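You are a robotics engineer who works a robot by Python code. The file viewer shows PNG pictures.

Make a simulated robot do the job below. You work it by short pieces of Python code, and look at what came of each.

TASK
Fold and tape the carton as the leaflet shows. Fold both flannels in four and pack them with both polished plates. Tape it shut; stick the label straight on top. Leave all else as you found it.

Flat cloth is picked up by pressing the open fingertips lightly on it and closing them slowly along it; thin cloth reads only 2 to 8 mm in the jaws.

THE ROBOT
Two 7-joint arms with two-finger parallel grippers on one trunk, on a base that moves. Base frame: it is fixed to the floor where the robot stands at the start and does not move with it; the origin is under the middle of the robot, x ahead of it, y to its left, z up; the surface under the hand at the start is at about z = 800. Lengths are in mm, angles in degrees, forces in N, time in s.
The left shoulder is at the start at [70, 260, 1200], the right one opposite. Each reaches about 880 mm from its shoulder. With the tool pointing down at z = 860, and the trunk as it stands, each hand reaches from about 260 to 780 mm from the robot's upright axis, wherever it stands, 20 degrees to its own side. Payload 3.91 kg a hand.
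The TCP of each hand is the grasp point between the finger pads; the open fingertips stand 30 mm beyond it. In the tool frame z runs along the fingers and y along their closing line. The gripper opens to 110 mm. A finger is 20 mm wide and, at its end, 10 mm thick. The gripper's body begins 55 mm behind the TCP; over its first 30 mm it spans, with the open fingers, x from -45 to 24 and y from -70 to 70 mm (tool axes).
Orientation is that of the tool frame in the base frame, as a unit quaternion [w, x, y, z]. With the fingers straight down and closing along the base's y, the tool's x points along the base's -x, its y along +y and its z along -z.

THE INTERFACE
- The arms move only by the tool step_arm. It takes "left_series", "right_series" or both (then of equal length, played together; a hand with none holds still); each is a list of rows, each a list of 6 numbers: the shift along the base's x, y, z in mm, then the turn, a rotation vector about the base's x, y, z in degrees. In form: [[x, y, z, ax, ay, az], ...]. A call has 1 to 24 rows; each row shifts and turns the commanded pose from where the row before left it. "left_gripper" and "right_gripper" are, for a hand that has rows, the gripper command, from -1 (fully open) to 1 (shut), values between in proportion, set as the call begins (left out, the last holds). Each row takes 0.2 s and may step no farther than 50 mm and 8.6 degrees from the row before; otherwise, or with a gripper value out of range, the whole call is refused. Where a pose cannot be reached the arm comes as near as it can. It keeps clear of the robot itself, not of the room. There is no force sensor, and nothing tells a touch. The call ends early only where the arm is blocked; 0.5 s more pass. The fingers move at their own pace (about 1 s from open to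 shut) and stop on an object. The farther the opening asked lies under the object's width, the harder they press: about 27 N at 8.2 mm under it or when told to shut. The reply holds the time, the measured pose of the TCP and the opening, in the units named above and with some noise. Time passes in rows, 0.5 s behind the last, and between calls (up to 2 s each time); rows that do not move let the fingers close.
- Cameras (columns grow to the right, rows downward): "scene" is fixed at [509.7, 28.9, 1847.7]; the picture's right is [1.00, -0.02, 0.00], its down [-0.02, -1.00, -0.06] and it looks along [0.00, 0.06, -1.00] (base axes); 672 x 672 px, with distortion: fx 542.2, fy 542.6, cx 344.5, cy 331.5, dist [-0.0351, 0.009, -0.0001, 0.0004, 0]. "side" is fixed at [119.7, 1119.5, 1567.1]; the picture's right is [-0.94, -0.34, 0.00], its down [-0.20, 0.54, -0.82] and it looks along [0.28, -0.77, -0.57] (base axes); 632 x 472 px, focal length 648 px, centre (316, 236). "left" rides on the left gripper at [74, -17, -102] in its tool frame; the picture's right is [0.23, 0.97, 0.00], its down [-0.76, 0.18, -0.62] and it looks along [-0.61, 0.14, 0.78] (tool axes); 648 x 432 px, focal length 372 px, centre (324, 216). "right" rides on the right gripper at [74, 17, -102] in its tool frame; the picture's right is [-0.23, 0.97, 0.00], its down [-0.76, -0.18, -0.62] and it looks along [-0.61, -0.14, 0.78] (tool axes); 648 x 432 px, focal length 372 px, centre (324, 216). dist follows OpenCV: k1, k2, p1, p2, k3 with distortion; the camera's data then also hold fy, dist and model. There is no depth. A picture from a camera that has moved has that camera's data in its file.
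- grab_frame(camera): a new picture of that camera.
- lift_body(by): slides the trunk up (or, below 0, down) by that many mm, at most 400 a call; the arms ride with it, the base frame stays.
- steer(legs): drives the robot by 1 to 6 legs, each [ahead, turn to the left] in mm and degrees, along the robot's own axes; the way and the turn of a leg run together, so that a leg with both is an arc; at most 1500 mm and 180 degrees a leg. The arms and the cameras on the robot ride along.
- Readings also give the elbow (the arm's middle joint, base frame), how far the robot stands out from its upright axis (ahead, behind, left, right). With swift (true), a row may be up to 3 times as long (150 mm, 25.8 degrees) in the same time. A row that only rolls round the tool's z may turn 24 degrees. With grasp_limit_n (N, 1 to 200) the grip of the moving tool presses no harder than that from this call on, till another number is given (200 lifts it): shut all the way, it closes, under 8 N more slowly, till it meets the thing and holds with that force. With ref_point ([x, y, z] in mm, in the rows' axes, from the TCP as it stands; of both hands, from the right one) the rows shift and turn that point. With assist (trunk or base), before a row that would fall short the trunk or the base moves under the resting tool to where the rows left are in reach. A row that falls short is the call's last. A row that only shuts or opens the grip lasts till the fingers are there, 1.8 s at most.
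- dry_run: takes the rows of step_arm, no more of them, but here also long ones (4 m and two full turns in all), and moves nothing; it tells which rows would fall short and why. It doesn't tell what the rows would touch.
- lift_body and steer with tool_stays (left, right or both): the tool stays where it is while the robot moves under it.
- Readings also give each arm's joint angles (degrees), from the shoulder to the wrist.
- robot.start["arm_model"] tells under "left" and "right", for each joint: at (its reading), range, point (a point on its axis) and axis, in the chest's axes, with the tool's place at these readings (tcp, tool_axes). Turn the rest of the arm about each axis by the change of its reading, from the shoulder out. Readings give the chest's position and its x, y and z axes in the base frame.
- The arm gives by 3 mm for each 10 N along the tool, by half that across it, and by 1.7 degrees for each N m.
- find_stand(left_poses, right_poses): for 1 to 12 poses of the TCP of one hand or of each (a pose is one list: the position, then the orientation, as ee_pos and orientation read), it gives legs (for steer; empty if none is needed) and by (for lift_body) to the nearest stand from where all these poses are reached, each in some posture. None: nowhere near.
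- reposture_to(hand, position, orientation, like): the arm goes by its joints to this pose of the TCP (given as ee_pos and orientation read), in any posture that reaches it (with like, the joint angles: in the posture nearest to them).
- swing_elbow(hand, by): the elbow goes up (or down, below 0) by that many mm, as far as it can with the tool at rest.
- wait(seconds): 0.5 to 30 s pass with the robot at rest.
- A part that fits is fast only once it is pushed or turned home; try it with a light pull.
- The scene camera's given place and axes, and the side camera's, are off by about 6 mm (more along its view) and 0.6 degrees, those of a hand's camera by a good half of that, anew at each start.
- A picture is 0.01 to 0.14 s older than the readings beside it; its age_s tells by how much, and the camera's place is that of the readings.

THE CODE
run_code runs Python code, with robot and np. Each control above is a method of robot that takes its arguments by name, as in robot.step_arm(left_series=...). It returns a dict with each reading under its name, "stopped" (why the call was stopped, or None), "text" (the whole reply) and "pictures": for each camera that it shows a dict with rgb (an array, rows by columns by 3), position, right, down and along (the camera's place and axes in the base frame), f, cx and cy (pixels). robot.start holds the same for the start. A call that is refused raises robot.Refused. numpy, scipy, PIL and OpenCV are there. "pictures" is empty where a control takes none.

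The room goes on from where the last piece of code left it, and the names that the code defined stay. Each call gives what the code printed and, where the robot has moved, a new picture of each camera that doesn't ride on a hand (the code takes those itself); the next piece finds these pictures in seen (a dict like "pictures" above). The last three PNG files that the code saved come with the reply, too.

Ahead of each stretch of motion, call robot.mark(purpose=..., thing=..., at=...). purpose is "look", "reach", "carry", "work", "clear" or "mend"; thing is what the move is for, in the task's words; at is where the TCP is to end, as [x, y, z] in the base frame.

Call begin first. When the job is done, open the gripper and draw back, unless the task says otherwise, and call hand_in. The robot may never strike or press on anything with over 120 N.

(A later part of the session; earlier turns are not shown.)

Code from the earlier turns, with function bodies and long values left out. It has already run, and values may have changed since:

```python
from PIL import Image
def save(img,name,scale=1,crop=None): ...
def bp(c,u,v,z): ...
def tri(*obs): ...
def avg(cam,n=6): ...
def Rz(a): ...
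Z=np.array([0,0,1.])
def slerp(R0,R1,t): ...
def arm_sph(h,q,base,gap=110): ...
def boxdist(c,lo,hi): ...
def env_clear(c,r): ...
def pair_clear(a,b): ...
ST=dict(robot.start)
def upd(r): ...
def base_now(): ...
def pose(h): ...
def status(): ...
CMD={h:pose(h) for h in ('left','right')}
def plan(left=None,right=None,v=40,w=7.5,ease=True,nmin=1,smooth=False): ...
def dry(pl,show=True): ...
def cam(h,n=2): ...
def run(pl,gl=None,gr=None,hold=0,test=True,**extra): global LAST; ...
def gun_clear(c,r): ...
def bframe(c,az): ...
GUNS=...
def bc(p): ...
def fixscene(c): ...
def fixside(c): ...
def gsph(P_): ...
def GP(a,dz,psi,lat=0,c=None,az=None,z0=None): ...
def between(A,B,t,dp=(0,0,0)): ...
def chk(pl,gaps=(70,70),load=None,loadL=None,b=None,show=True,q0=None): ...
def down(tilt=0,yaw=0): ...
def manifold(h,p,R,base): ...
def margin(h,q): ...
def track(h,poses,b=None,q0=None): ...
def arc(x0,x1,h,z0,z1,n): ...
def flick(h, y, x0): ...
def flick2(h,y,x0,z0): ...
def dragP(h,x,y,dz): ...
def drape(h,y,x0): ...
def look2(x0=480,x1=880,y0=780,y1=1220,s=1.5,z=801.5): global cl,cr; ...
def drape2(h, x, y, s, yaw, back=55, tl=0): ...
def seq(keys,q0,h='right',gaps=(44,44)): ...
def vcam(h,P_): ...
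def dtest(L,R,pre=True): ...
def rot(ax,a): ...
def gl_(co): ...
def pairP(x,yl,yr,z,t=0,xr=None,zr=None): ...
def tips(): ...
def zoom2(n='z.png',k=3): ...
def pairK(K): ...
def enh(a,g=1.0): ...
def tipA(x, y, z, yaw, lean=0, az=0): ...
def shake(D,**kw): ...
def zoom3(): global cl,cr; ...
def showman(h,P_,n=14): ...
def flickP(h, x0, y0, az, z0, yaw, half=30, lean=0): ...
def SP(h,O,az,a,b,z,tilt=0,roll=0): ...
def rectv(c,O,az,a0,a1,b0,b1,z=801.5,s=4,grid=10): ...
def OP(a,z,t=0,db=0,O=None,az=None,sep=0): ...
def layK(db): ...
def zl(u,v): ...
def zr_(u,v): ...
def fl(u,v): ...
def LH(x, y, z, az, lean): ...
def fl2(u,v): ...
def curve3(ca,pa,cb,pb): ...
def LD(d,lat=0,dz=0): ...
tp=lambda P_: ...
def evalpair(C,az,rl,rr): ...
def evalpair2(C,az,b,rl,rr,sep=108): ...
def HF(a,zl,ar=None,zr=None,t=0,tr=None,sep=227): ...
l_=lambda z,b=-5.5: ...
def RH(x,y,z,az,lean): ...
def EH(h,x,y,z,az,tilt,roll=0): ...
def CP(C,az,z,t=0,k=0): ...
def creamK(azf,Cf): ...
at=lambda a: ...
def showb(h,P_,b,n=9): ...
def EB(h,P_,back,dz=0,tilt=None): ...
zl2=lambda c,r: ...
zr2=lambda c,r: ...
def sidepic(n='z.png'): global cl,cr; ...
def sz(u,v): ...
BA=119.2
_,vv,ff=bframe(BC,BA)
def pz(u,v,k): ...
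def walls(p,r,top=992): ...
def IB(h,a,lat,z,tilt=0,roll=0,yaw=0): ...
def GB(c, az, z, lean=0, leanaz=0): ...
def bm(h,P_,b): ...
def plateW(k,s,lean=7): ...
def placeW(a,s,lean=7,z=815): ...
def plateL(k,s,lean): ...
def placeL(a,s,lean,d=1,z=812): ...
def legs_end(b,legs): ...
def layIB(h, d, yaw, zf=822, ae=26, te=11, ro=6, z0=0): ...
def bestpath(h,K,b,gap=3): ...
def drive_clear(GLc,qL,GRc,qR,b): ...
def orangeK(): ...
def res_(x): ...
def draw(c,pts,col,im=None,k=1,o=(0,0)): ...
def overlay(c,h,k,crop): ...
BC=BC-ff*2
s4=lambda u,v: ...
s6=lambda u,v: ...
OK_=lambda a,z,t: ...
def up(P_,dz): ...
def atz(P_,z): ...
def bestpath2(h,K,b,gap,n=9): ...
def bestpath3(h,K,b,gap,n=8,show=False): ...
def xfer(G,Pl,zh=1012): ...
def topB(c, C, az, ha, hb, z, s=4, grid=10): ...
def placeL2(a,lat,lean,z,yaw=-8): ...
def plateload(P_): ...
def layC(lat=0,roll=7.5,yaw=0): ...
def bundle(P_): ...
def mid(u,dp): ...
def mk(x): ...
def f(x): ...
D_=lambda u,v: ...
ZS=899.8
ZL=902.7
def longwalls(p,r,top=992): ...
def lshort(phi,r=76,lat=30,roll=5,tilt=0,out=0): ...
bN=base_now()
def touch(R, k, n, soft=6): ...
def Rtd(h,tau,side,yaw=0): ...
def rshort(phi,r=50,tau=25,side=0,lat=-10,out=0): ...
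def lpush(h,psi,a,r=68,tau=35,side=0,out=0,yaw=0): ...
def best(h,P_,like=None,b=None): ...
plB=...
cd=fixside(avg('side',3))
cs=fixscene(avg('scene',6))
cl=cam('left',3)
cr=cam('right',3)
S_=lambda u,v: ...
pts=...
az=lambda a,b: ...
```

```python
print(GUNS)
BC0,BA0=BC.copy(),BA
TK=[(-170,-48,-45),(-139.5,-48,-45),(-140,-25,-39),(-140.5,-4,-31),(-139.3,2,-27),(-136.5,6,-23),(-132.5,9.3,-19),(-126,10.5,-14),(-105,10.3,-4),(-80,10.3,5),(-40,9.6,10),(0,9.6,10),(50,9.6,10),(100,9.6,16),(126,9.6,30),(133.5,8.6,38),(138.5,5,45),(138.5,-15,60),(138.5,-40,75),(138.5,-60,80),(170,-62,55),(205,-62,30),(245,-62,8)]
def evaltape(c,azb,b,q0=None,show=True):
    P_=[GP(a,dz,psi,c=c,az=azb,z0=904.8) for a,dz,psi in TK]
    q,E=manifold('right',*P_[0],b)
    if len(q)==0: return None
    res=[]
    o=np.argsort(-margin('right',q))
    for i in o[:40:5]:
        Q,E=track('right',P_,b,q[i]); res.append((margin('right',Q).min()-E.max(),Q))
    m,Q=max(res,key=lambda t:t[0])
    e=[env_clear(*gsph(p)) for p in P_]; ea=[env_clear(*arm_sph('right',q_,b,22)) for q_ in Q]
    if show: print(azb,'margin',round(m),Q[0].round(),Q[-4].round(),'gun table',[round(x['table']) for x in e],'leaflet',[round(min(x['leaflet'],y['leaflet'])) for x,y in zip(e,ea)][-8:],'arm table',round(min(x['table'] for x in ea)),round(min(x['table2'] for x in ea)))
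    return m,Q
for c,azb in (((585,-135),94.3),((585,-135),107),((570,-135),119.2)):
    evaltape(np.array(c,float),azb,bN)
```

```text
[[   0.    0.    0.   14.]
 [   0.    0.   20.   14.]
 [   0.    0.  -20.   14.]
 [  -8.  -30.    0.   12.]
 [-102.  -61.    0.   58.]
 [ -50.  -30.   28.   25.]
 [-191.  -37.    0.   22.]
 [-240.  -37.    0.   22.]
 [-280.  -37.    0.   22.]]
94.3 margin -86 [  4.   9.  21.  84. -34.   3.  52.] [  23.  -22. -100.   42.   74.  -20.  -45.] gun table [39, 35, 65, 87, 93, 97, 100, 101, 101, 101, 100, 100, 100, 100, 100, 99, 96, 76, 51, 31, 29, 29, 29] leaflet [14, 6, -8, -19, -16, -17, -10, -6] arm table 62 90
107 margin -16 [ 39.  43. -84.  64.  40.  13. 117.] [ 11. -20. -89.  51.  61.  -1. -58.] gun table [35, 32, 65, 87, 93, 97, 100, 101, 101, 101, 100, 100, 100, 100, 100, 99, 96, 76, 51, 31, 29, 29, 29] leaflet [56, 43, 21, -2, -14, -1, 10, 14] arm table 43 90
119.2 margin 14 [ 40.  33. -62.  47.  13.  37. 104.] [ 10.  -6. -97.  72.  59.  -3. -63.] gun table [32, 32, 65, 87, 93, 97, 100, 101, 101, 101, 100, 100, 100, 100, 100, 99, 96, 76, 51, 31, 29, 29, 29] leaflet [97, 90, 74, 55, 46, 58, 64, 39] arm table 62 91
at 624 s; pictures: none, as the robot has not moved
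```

```python
def setbox(c,azb):
    global BC,BA,vv,ff
    BC,vv,ff=bframe(np.array(c,float),azb); BA=azb
c1=(585.5,-136); A1=94.3
setbox(c1,A1)
PL=CMD['left']; print('left now',bc(pose('left')[0]+30*pose('left')[1][:,2]))
def pinchP(a_extra=0,dz=0,phi=5,lat=18): 
    p=np.radians(phi); r=66+dz
    return IB('left',131-r*np.sin(p)+a_extra,lat,ZS+r*np.cos(p),-phi,2,0)
K1=[(PL[0]+Z*30+vv*2,PL[1]),IB('left',28,17,985,0,4,20),IB('left',72,18,1016,-2,3,8),pinchP(-1,38),pinchP(0,0)]
pl1=plan(left=K1,v=38,smooth=True)
def flapP(p,r,phi=15):
    l=np.stack([(p-BC)@vv-131,(p-BC)@ff,p[:,2]-ZS],-1); t=np.radians(phi)
    m=np.stack([l[:,0]*np.cos(t)+l[:,2]*np.sin(t),l[:,1],-l[:,0]*np.sin(t)+l[:,2]*np.cos(t)],-1)
    return (boxdist(m,np.array([-1.5,-87,0]),np.array([1.5,87,92]))-r).min()
OBST={'wall':longwalls,'gun':gun_clear}
Q1=chk(pl1,gaps=(60,0)); dry(pl1)
print([round(flapP(*arm_sph('left',q,bN,60))) for q in Q1['left']]); print(np.array([bc(p+30*R[:,2]) for p,R in pl1['left']]).round().astype(int).tolist())
print(margin('left',Q1['left']).round())
```

```text
left now [ 20.9  16.  898.5]
n 8 {'pair': (29, 0), 'Lleaflet': (53, 7), 'Lwall': (38, 0), 'Rwall': (-13, 0)} {'left': (8, [95, 1, -122, 83, -64, 7, 4])}
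every row is in reach
[38, 42, 37, 25, 25, 30, 10, 10]
[[17, 14, 917], [21, 15, 950], [27, 17, 983], [48, 18, 1007], [78, 18, 1016], [112, 18, 1009], [125, 18, 983], [125, 18, 966]]
[ 8. 10. 13. 16. 17. 17. 19. 20.]
at 624 s; pictures: scene, side
```

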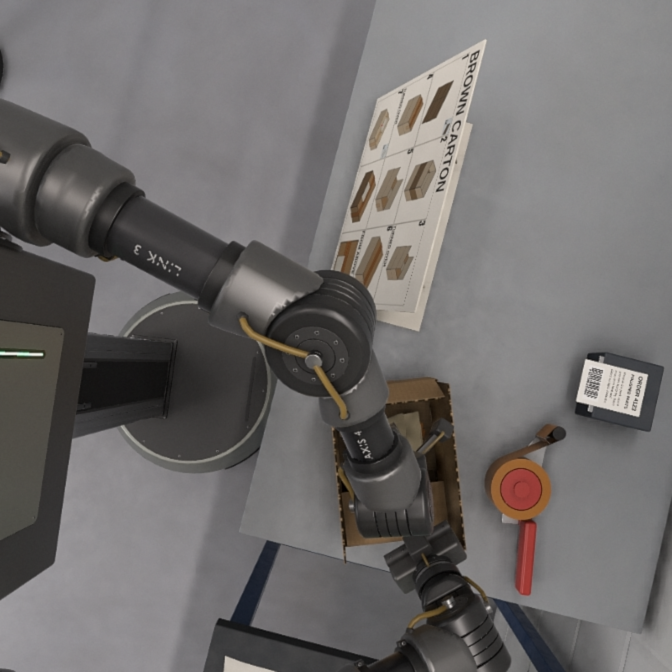

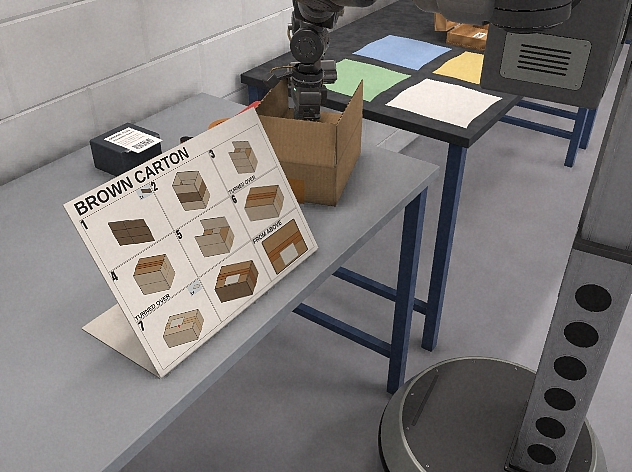

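```python
robot.mark(purpose='mend',thing='carton, turned by the flap push',at=K1[-1][0].tolist())
ok=run(pl1,gl=64); status()
cl=cam('left',2); cr=cam('right',2); Image.fromarray(np.hstack([cl['rgb'],cr['rgb']])).save('h.png')
Image.fromarray(topB(cl,BC,BA,160,120,989,s=3)).save('t.png')
for nm,uv,z in [('tip far',(270,364),899),('tip near',(965,346),899)]: pass
```

```text
err {'left': ([0.3, 0.8, -0.4], 0.1, 63.6)}
left joints allow a turn about the tool's z of: [190.0, -170.0]
left [593.5 -11.6 995. ] z [0.03, 0.09, -1.0] x [1.0, 0.07, 0.04] gap 63.6 q [96, 1, -123, 84, -63, 8, 5]
right [ 605.8 -222.4  930.4] z [-0.28, 0.5, -0.82] x [0.4, -0.72, -0.57] gap 0.0 q [77, 8, -113, 37, -66, 46, -3]
base [52.7, -13.7, -7.8, 1354.7] t 626.6
at 627 s; pictures: scene, side, h.png, t.png
```

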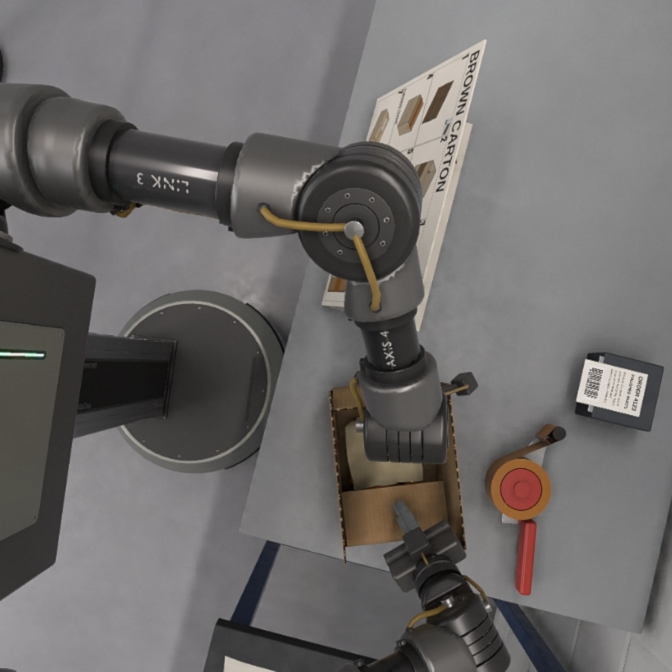

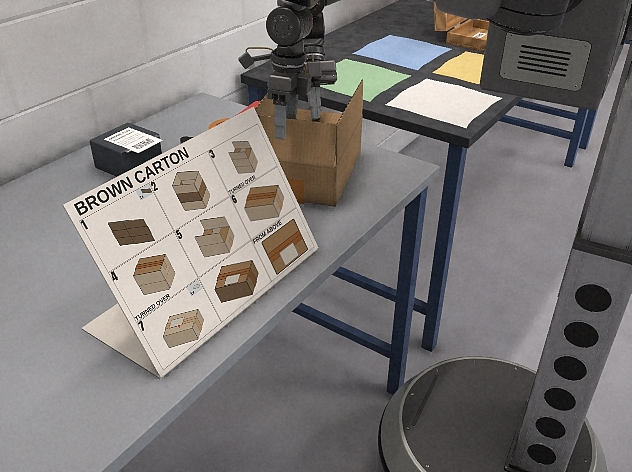

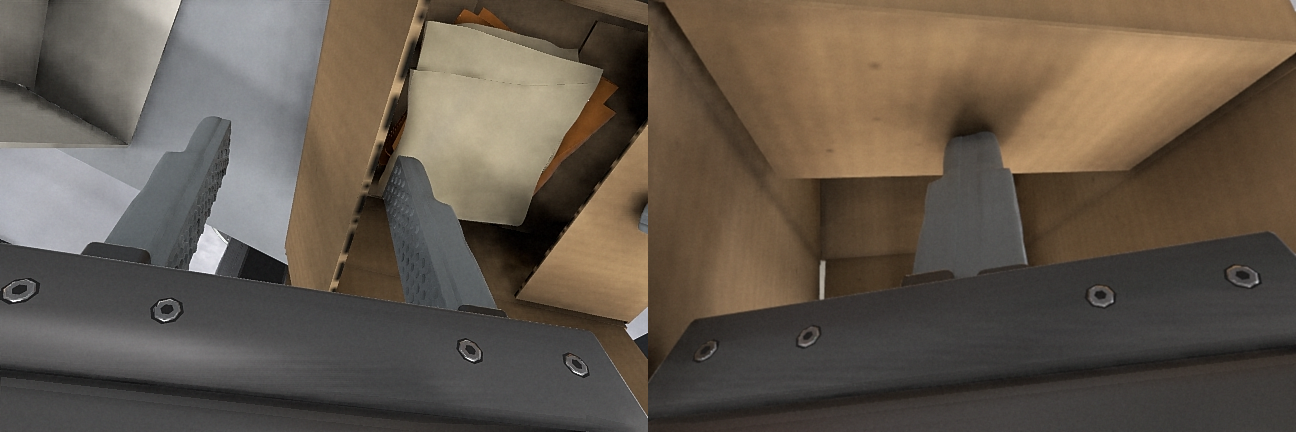

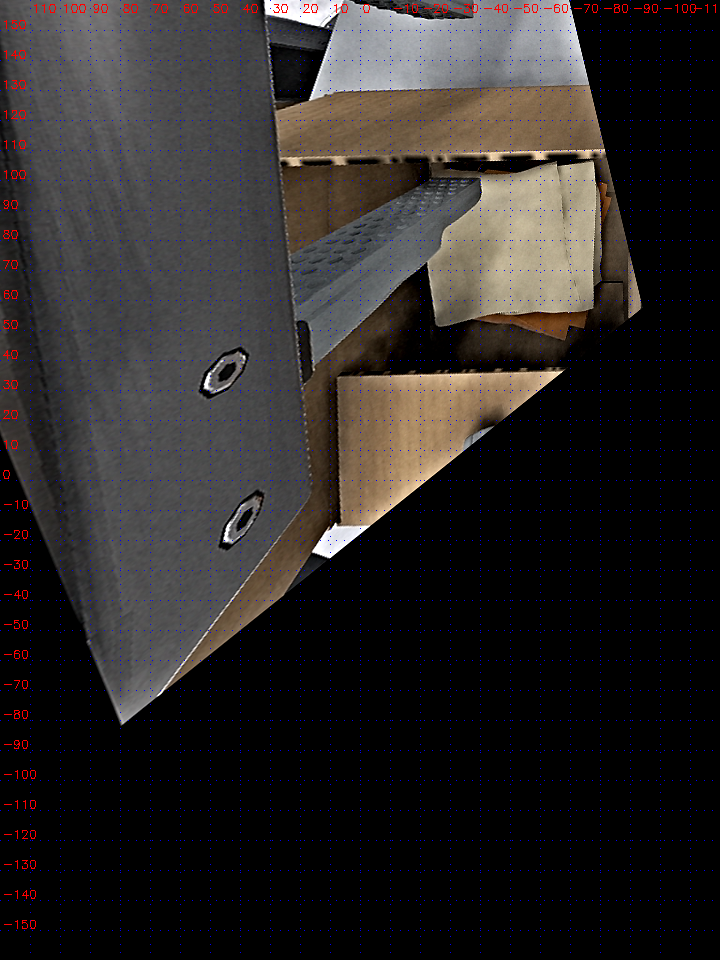

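```python
setbox(c1,A1)
Pp=CMD['left']; Pp=(Pp[0],Rz(1.3)@Pp[1]); PR=CMD['right']
Bc1=BC.copy(); tipR=PR[0]+30*PR[1][:,2]; lR=Rz(-A1)@(tipR-Bc1)
setbox(BC0[:2],BA0); RT=rshort(93,38,35,0,lat=9); lT=Rz(-BA0)@(RT[0]+30*RT[1][:,2]-BC); Bc2=BC.copy()
print(lR,lT)
us=[0.05,0.17,0.34,0.52,0.7,0.85,0.96,1]
pl2={'left':[],'right':[]}
for u in us:
    c_=Bc1+(Bc2-Bc1)*u; a_=A1+(BA0-A1)*u; Y=Rz(a_-A1)
    pl2['left'].append((c_+Y@(Pp[0]-Bc1),Y@Pp[1]))
    R=slerp(PR[1],RT[1],u); pl2['right'].append((c_+Rz(a_)@(lR+(lT-lR)*u)-30*R[:,2],R))
Q2=chk(pl2,gaps=(3,0)); r=dry(pl2)
print(round(longwalls(*arm_sph('right',Q2['right'][-1],bN,0))))
if 'every row is in reach' in r['text']:
    robot.mark(purpose='mend',thing='carton, turned by the flap push',at=pl2['left'][-1][0].tolist())
    run({'left':[Pp]*3},gl=0,test=False)
    print('gap',ST['left_finger_gap'])
    if ST['left_finger_gap']<6: ok=run(pl2)
status()
cl=cam('left',2); cr=cam('right',2); Image.fromarray(np.hstack([cl['rgb'],cr['rgb']])).save('h.png')
cs=fixscene(avg('scene',4)); Image.fromarray(topB(cs,BC,BA,170,130,992,s=2.5)).save('t.png')
```

```text
[-73.   -6.1 904.8] [-84.8  -9.  905.1]
n 8 {'Lleaflet': (54, 0), 'Lwall': (-5, 0), 'Rwall': (7, 0)} {'left': (15, [93, 2, -116, 95, -69, 3, 41]), 'right': (18, [77, 2, -127, 28, -58, 60, 1])}
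every row is in reach
10
err {'left': ([0.1, 0.2, 0.2], 0.2, 2.5)}
left joints allow a turn about the tool's z of: [190.0, -170.0]
gap 2.5
err {'left': ([1.1, 0.4, 0.3], 1.0, 2.5), 'right': ([-0.7, 1.5, 1.0], 0.2, 0.0)}
left joints allow a turn about the tool's z of: [220.0, -130.0]
right joints allow a turn about the tool's z of: [170.0, -210.0]
left [523.9 -19.9 995.7] z [-0.0, 0.09, -1.0] x [0.87, 0.5, 0.04] gap 2.5 q [94, 2, -116, 96, -68, 2, 41]
right [ 624.7 -218.7  930.7] z [-0.28, 0.5, -0.82] x [0.4, -0.71, -0.58] gap 0.0 q [77, 1, -127, 27, -58, 60, 0]
base [52.6, -13.7, -7.9, 1355.8] t 629.7
at 630 s; pictures: scene, side, h.png, t.png
```

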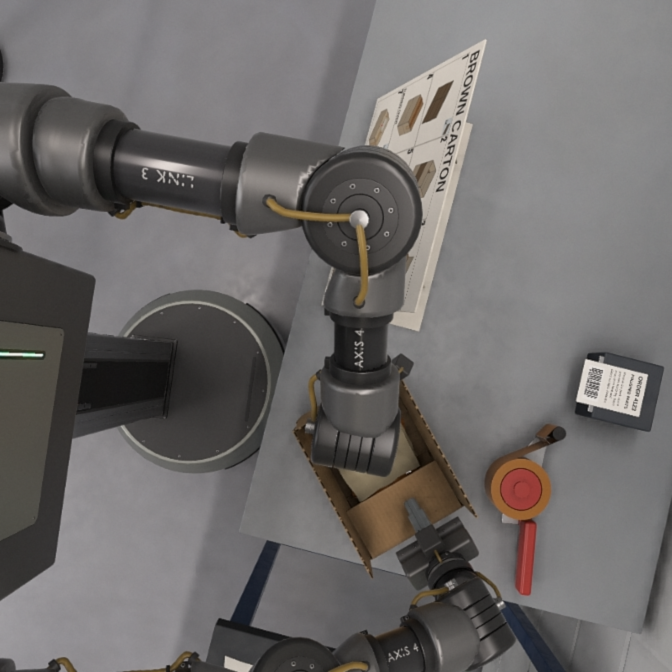

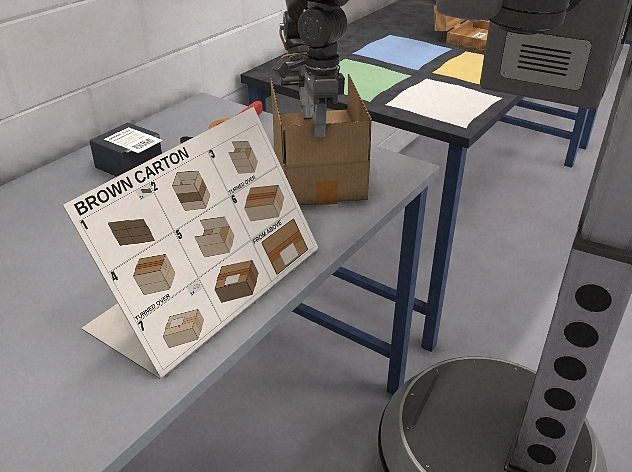

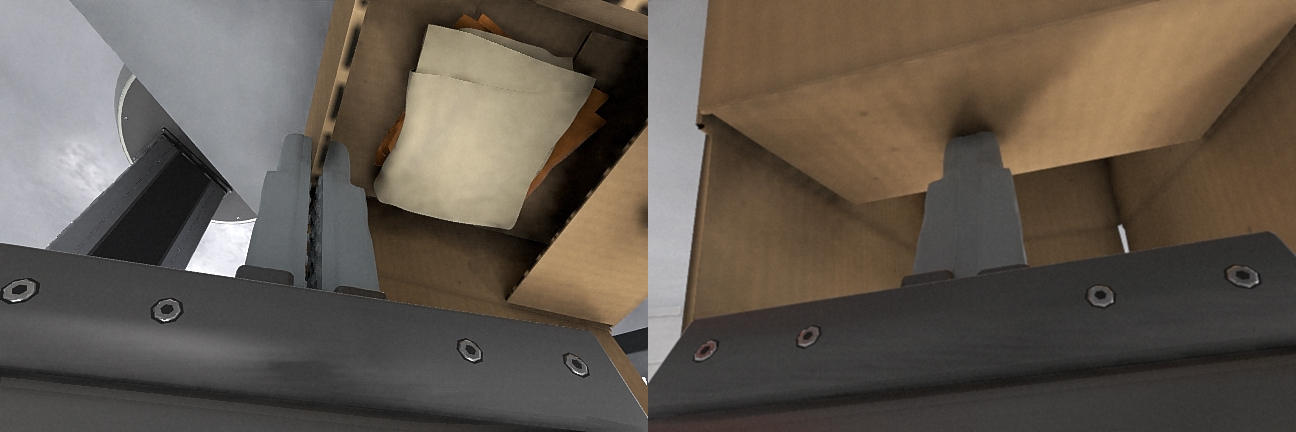

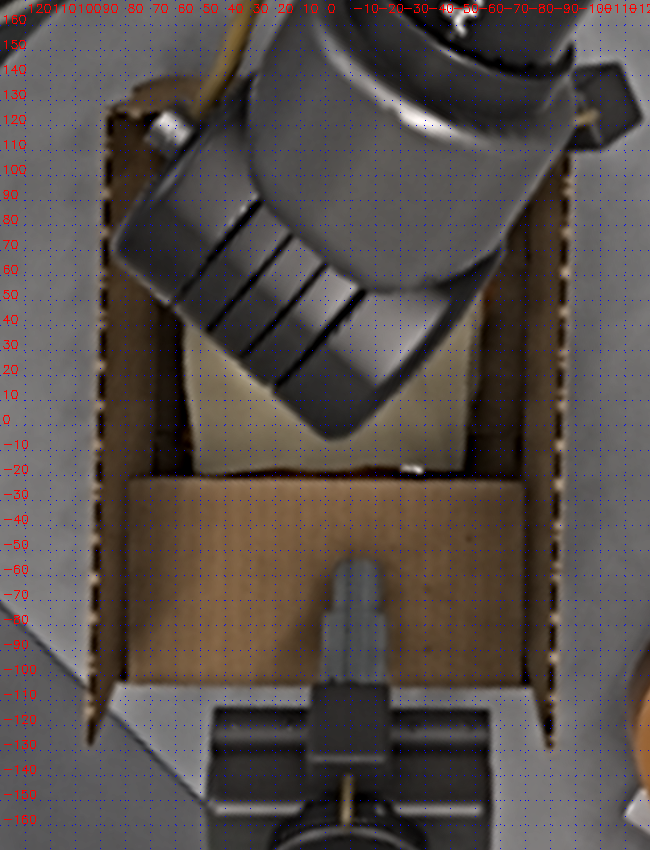

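```python
print(tri((cl,507,300),(cr,556,139)), bc(tri((cl,507,300),(cr,556,139))[0]))
for nm,uv,z in [('hinge far',(55,110),901),('tip far',(208,203),896),('tip near',(556,139),896)]:
    print(nm,bc(bp(cr,*uv,z)).round(1))
print('L tip near',bc(bp(cl,507,300,896)).round(1),'hinge near',bc(bp(cl,608,332,901)).round(1))
for h in ('left','right'): p,R=pose(h); print(h,bc(p+30*R[:,2]).round(1))
```

```text
(array([ 508.4, -219. ,  899.8]), [2.8, 2.8]) [-43.8 -92.5 899.8]
hinge far [-139.6   79.2  901. ]
tip far [-34.8  85.  896. ]
tip near [ -29.6 -101.7  896. ]
L tip near [-45.3 -92.2 896. ] hinge near [-130.7  -97.2  901. ]
left [124.7  19.3 965.8]
right [-83.    9.1 906.2]
at 630 s; pictures: none, as the robot has not moved
```

```python
setbox((BC-2.5*vv-4*ff)[:2],117.8); print(BC,BA)
P0=CMD['left']; l0=bc(P0[0]+30*P0[1][:,2]); print(l0, bc(CMD['right'][0]+30*CMD['right'][1][:,2]))
LATL=21
E0=lshort(5,r=67,lat=LATL,roll=2)
rows=[between(P0,E0,u) for u in (0.08,0.28,0.52,0.76,1)]+[lshort(p,r=np.interp(p,[5,92],[67,72]),lat=LATL,roll=2) for p in (17,31,46,61,75,86,92)]
pl4={'left':rows}
Q4=chk(pl4,gaps=(110,0)); r=dry(pl4)
print(np.array([bc(p+30*R[:,2]) for p,R in rows]).round().astype(int).tolist())
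print([round(longwalls(*arm_sph('left',q,bN,110))) for q in Q4['left']])
```

```text
[ 565.5 -139.7    0. ] 117.8
[128.3  18.8 965.5] [-81.9  15.  905.1]
n 12 {'pair': (9, 11), 'Lwall': (18, 11), 'Rwall': (1, 0)} {'left': (8, [84, -15, -122, 58, -61, 9, 23])}
every row is in reach
[[124, 19, 966], [112, 19, 966], [99, 20, 966], [85, 20, 967], [72, 21, 967], [58, 21, 965], [42, 21, 960], [27, 21, 949], [15, 21, 936], [8, 21, 920], [5, 21, 907], [4, 21, 899]]
[54, 55, 55, 55, 56, 56, 55, 55, 54, 39, 25, 18]
at 630 s; pictures: scene, side
```

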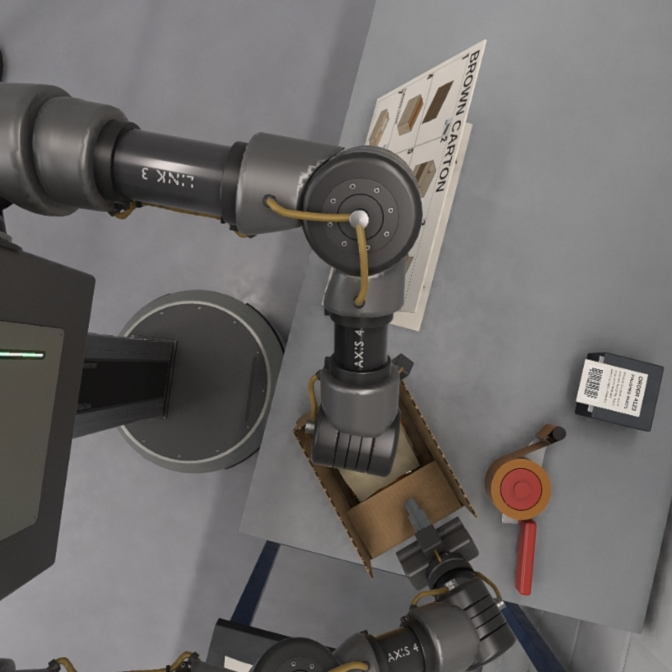

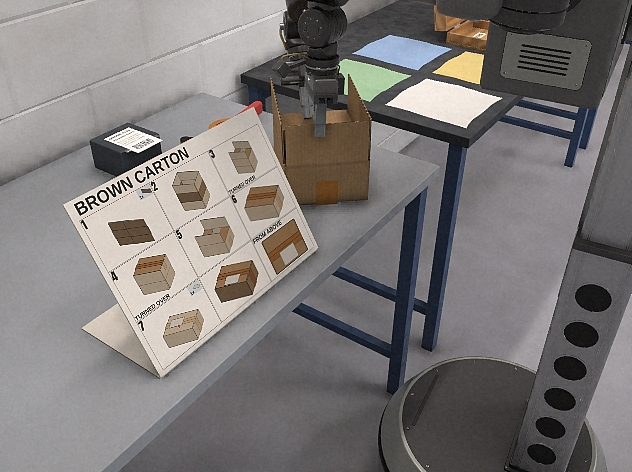

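```python
robot.mark(purpose='work',thing='short top flaps of the carton',at=rows[-1][0].tolist())
ok=run(pl4,gl=110); status()
cl=cam('left',2); cr=cam('right',2); Image.fromarray(np.hstack([cl['rgb'],cr['rgb']])).save('h.png')
cs=fixscene(avg('scene',4)); Image.fromarray(topB(cs,BC,BA,170,130,992,s=2.5)).save('t.png')
```

```text
err {'left': ([0.4, 1.0, 1.6], 0.2, 109.8)}
left joints allow a turn about the tool's z of: [210.0, -170.0]
left [ 581.7 -125.9  930.8] z [0.03, 0.02, -1.0] x [0.89, 0.46, 0.03] gap 109.8 q [84, -15, -122, 58, -62, 9, 23]
right [ 625.  -219.2  930.5] z [-0.28, 0.5, -0.82] x [0.4, -0.72, -0.57] gap 0.0 q [77, 1, -127, 27, -58, 60, 1]
base [52.4, -13.5, -7.9, 1355.8] t 632.5
at 633 s; pictures: scene, side, h.png, t.png
```

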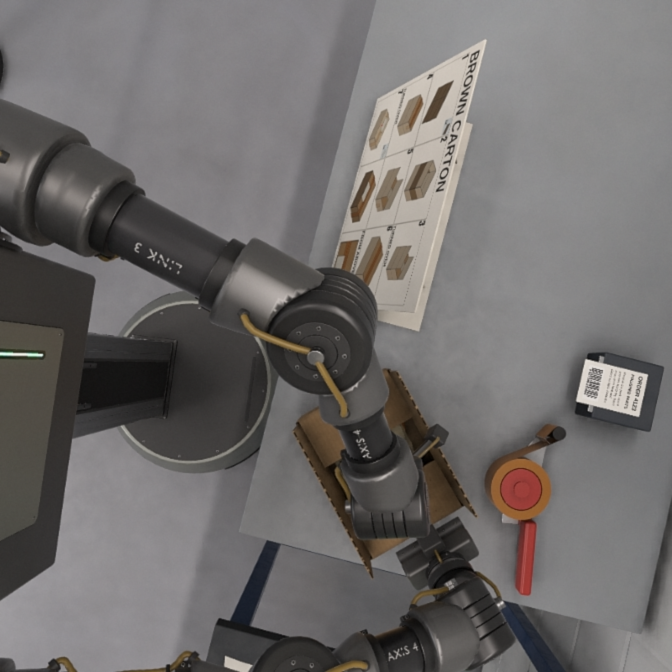

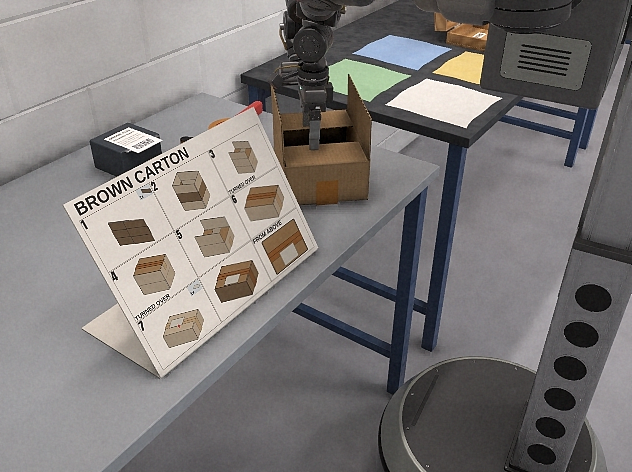

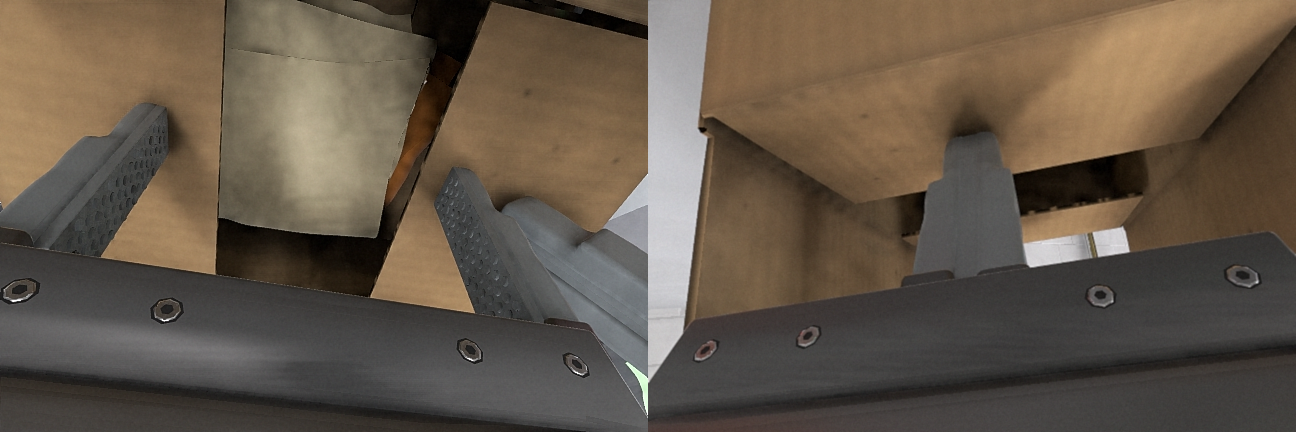

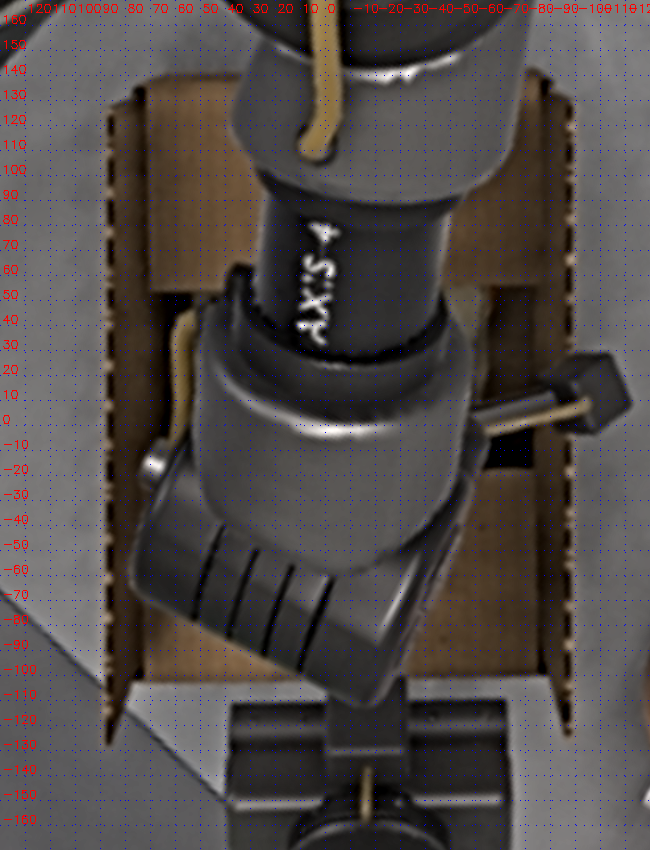

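```python
bN=base_now(); sL=arm_sph('left',np.array(ST['left_joint angles']),bN,110)
for a in (0,-15):
  for tau in (10,22):
    for side in (-35,-45):
        K=[lpush('right',psi,a,66,tau,np.interp(psi,[0,90],[-15,side])) for psi in (0,22,45,68,90)]
        q,m=best('right',K[0],[75,30,-100,90,-40,10,10])
        Q,E=track('right',K,bN,q)
        print(a,tau,side,margin('right',Q).round(),[round(pair_clear(arm_sph('right',q,bN,0),sL)) for q in Q],Q[-1].round())
```

```text
0 10 -35 [25. 26. 29. 30. 30.] [25, 13, 5, -15, -10] [  76.   28. -117.  108.  -22.  -34.   21.]
0 10 -45 [25. 25. 27. 31. 30.] [25, 18, 15, 0, 8] [  69.   33. -117.  110.   -4.  -40.    2.]
0 22 -35 [29. 30. 33. 37. 39.] [29, 16, 9, -11, -7] [  68.   34. -105.  105.  -23.  -21.    9.]
0 22 -45 [29. 29. 31. 34. 36.] [29, 21, 19, 5, 11] [  61.   38. -104.  108.   -8.  -27.   -6.]
-15 10 -35 [26. 28. 30. 35. 37.] [26, 14, 5, -15, -8] [  70.   32. -106.  107.  -29.  -33.   15.]
-15 10 -45 [26. 26. 28. 32. 35.] [26, 18, 15, 1, 10] [  62.   36. -105.  109.  -10.  -38.   -3.]
-15 22 -35 [30. 32. 34. 39. 40.] [32, 20, 13, -6, -9] [  68.   35. -105.  104.  -23.  -19.    8.]
-15 22 -45 [30. 30. 32. 35. 37.] [32, 24, 22, 8, 11] [  61.   39. -104.  107.   -9.  -25.   -6.]
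at 633 s; pictures: none, as the robot has not moved
```

```python
def Rl(h,camaz,lean,leanaz):
    # camaz, leanaz relative to the box: 0=+vv, -90=+ff, 180=-vv, 90=-ff; the hand's body leans toward leanaz
    d=Rz(BA+leanaz)[:,0]; return rot(np.cross(Z,d),np.radians(lean))@down(0,BA+camaz+180)
print(Rl('right',180,35,180).round(2)-Rtd('right',35,0).round(2))
def lp2_(h,psi,a,R,r=66,out=0):
    s=1 if h=='left' else -1; p=np.radians(psi); n=s*ff*np.cos(p)+Z*np.sin(p); d=-s*ff*np.sin(p)+Z*np.cos(p)
    return touch(R,BC+vv*a+s*ff*90+Z*ZL+d*r+n*(1.6+out),n)
for camaz in (180,135,100):
  for la in (100,120):
    for l0,l1 in ((25,45),(28,55)):
        K=[lp2_('right',psi,-5,Rl('right',camaz,np.interp(psi,[0,75],[l0,l1]),la)) for psi in (0,22,45,68,90)]
        q,m=best('right',K[0],[75,30,-100,90,-40,10,50])
        if q is None: print(camaz,la,l0,'none'); continue
        Q,E=track('right',K,bN,q)
        print(camaz,la,l0,l1,margin('right',Q).round(),[round(pair_clear(arm_sph('right',q,bN,0),sL)) for q in Q],Q[-1].round())
```

```text
[[0. 0. 0.]
 [0. 0. 0.]
 [0. 0. 0.]]
180 100 25 45 [19. 21. 25. 30. 34.] [43, 33, 26, 9, 7] [  64.   35. -107.  110.  -11.  -39.    3.]
180 100 28 55 [18. 20. 24. 29. 34.] [49, 43, 32, 26, 25] [  59.   37. -113.  110.   12.  -35.  -13.]
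180 120 25 45 [23. 25. 30. 36. 40.] [38, 26, 20, 3, -6] [  66.   36. -105.  104.  -18.  -17.   11.]
180 120 28 55 [22. 25. 30. 37. 42.] [44, 36, 32, 18, 11] [ 52.  41. -92. 102. -13. -11.  -3.]
135 100 25 45 [18. 21. 25. 31. 35.] [52, 42, 30, 14, 2] [  66.   35. -109.  109.  -11.  -38.   49.]
135 100 28 55 [17. 20. 24. 30. 35.] [58, 52, 33, 24, 20] [  58.   38. -109.  109.    9.  -34.   32.]
135 120 25 45 [23. 27. 31. 36. 43.] [52, 43, 26, 6, -5] [ 55.  38. -85. 101. -30. -17.  48.]
135 120 28 55 [22. 26. 30. 37. 44.] [58, 53, 30, 18, 13] [ 53.  41. -92. 100. -13.  -9.  43.]
100 100 25 45 [18. 21. 25. 30. 34.] [69, 54, 39, 23, 19] [ 56.  36. -96. 110. -17. -39.  78.]
100 100 28 55 [17. 20. 25. 30. 35.] [74, 54, 36, 32, 36] [ 43.  40. -88. 109.  -1. -34.  59.]
100 120 25 45 [22. 26. 30. 36. 40.] [67, 53, 39, 16, 12] [ 57.  38. -91. 104. -26. -18.  86.]
100 120 28 55 [21. 25. 30. 37. 41.] [72, 54, 38, 29, 29] [ 53.  41. -93. 103. -12. -11.  78.]
at 633 s; pictures: none, as the robot has not moved
```

```python
def tipat(a,lat,z,R): return (BC+vv*a+ff*lat+Z*z-30*R[:,2],R)
RN=lambda psi:Rl('right',100,np.interp(psi,[0,75],[22,49]),105)
pre=lp2_('right',0,-3,RN(0),out=14)
KT=[tipat(-100,10,940,Rl('right',178,33,178)),tipat(-118,-28,998,Rl('right',160,28,165)),tipat(-100,-90,1016,Rl('right',135,24,140)),tipat(-48,-122,1000,Rl('right',112,22,115)),pre]
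plT=plan(right=KT,v=40,smooth=True)
QT=chk(plT,gaps=(110,0)); dry(plT)
print(np.array([bc(p+30*R[:,2]) for p,R in plT['right']]).round().astype(int).tolist())
print([round(longwalls(*arm_sph('right',q,bN,0))) for q in QT['right']],[round(pair_clear(arm_sph('right',q,bN,0),sL)) for q in QT['right']])
push=[lp2_('right',psi,-3,RN(psi)) for psi in (2,12,25,39,53,67,79,87)]
ob=OBST; OBST={'gun':gun_clear}; QP=chk({'right':push},gaps=(110,0),q0={'right':QT['right'][-1],'left':ST['left_joint angles']}); OBST=ob
dry({'right':plT['right']+push});
```

```text
n 13 {'pair': (19, 0), 'Lwall': (19, 0), 'Rwall': (14, 0)} {'right': (3, [63, 32, -80, 126, -81, -34, 129])}
every row is in reach
[[-91, 14, 922], [-105, 6, 950], [-114, -9, 977], [-118, -27, 997], [-116, -43, 1005], [-110, -62, 1012], [-104, -81, 1015], [-95, -97, 1015], [-79, -110, 1011], [-60, -119, 1005], [-40, -123, 996], [-9, -121, 977], [5, -117, 965]]
[14, 46, 59, 46, 34, 23, 20, 20, 20, 22, 22, 20, 16] [19, 32, 45, 49, 52, 59, 67, 75, 80, 83, 85, 79, 76]
n 8 {'pair': (24, 7)} {'right': (5, [38, 37, -71, 109, -25, -35, 67])}
every row is in reach
at 633 s; pictures: scene, side
```

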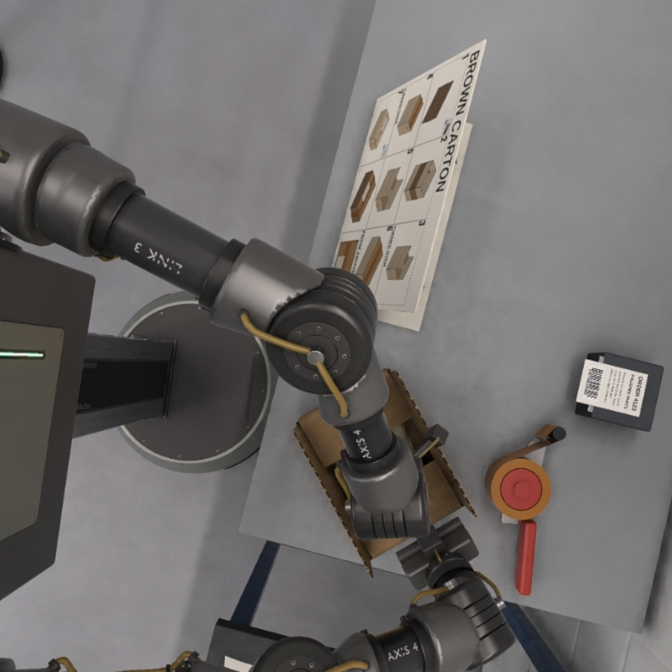

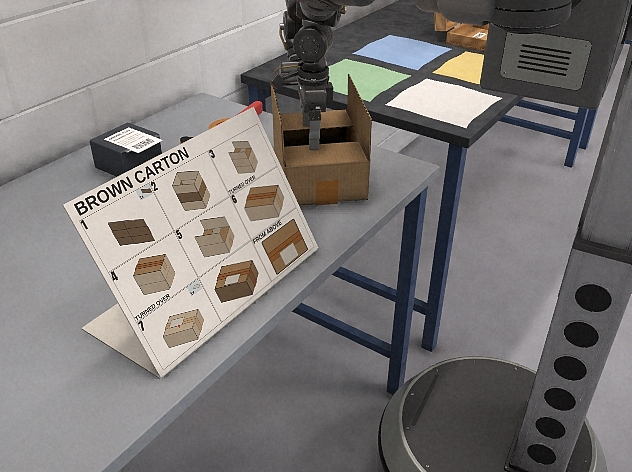

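```python
RN=lambda psi:Rl('right',105,np.interp(psi,[0,75],[22,49]),np.interp(psi,[0,60],[135,108]))
pre=lp2_('right',0,-3,RN(0),out=14)
KT=[tipat(-100,10,940,Rl('right',178,33,178)),tipat(-118,-28,998,Rl('right',160,28,170)),tipat(-100,-90,1014,Rl('right',138,25,158)),tipat(-48,-120,1000,Rl('right',116,23,142)),pre]
plT=plan(right=KT,v=40,smooth=True)
QT=chk(plT,gaps=(110,0))
push=[lp2_('right',psi,-3,RN(psi)) for psi in (2,12,25,39,53,67,79,87)]
ob=OBST; OBST={'gun':gun_clear}; QP=chk({'right':push},gaps=(110,0),q0={'right':QT['right'][-1],'left':ST['left_joint angles']}); OBST=ob
r=dry({'right':plT['right']+push})
if 'every row is in reach' in r['text'] and margin('right',QT['right']).min()>5:
    robot.mark(purpose='reach',thing='near long top flap',at=pre[0].tolist())
    ok=run(plT); status()
    cl=cam('left',2); cr=cam('right',2); Image.fromarray(np.hstack([cl['rgb'],cr['rgb']])).save('h.png')
```

```text
n 12 {'pair': (19, 0), 'Lwall': (19, 0), 'Rwall': (14, 0)} {'right': (2, [62, 36, -75, 119, -76, -19, 114])}
n 8 {'pair': (21, 7)} {'right': (9, [39, 37, -70, 108, -27, -31, 63])}
every row is in reach
at 633 s; pictures: scene, side
```

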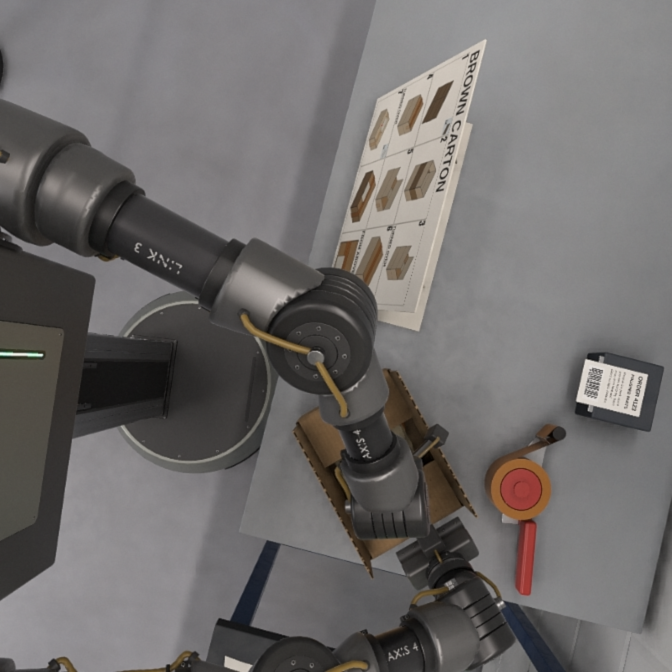

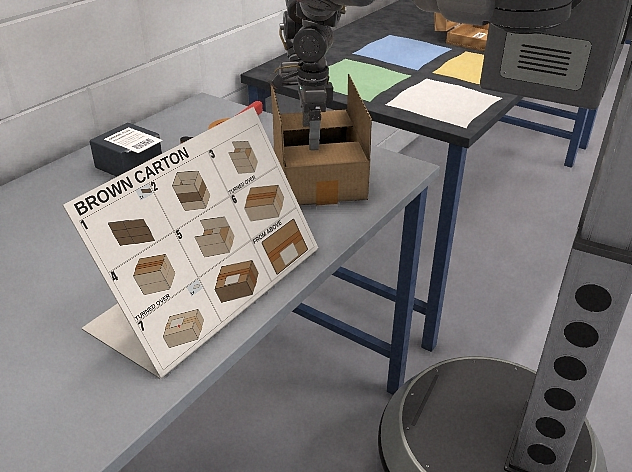

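```python
print(margin('right',QT['right']).round())
robot.mark(purpose='reach',thing='near long top flap',at=pre[0].tolist())
ok=run(plT); status()
cl=cam('left',2); cr=cam('right',2); Image.fromarray(np.hstack([cl['rgb'],cr['rgb']])).save('h.png')
dry({'right':push});
```

```text
[20.  9.  4.  2.  2.  2.  3.  5.  6.  6.  7.  8.]
err {'right': ([-0.0, 0.6, -0.1], 0.1, 0.0)}
right joints allow a turn about the tool's z of: [60.0, -290.0]
left [ 581.6 -125.9  930.6] z [0.03, 0.02, -1.0] x [0.89, 0.46, 0.03] gap 110.0 q [84, -15, -122, 58, -61, 9, 23]
right [ 456.1 -201.   995. ] z [0.11, 0.36, -0.93] x [-0.72, -0.62, -0.32] gap 0.0 q [71, 37, -88, 120, -66, -18, 115]
base [52.4, -13.8, -7.9, 1356.8] t 635.5
every row is in reach
at 636 s; pictures: scene, side, h.png
```

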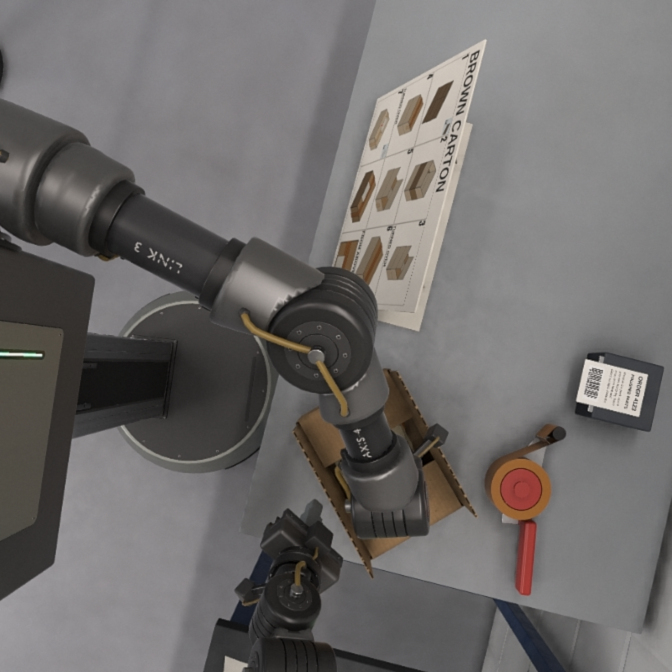

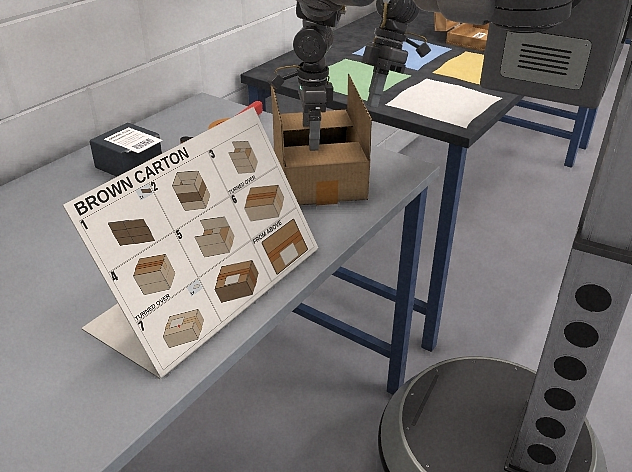

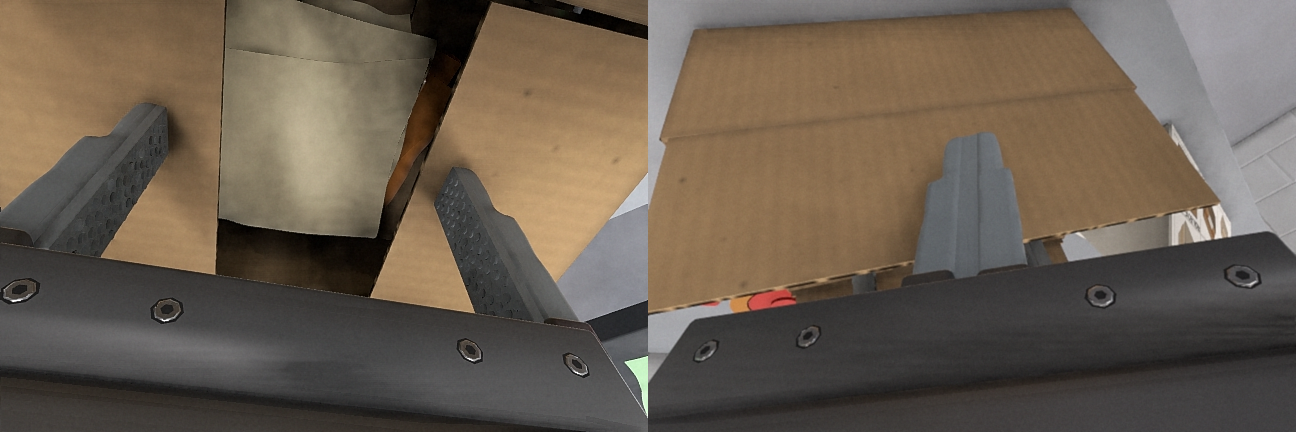

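```python
robot.mark(purpose='work',thing='near long top flap',at=push[-1][0].tolist())
ok=run({'right':push}); status()
cl=cam('left',2); cr=cam('right',2); Image.fromarray(np.hstack([cl['rgb'],cr['rgb']])).save('h.png')
cs=fixscene(avg('scene',4)); Image.fromarray(topB(cs,BC,BA,170,130,904,s=2.5)).save('t.png')
```

```text
err {'right': ([-5.9, 3.0, 14.3], 1.6, 0.0)}
right joints allow a turn about the tool's z of: [110.0, -260.0]
left [ 584.9 -123.4  928.8] z [0.03, 0.01, -1.0] x [0.88, 0.47, 0.04] gap 109.8 q [84, -15, -122, 57, -61, 9, 22]
right [ 526.6 -160.2  949.4] z [0.53, 0.56, -0.64] x [-0.48, -0.42, -0.77] gap 0.0 q [47, 40, -82, 110, -20, -30, 68]
base [49.7, -12.3, -7.8, 1357.0] t 637.6
at 638 s; pictures: scene, side, h.png, t.png
```

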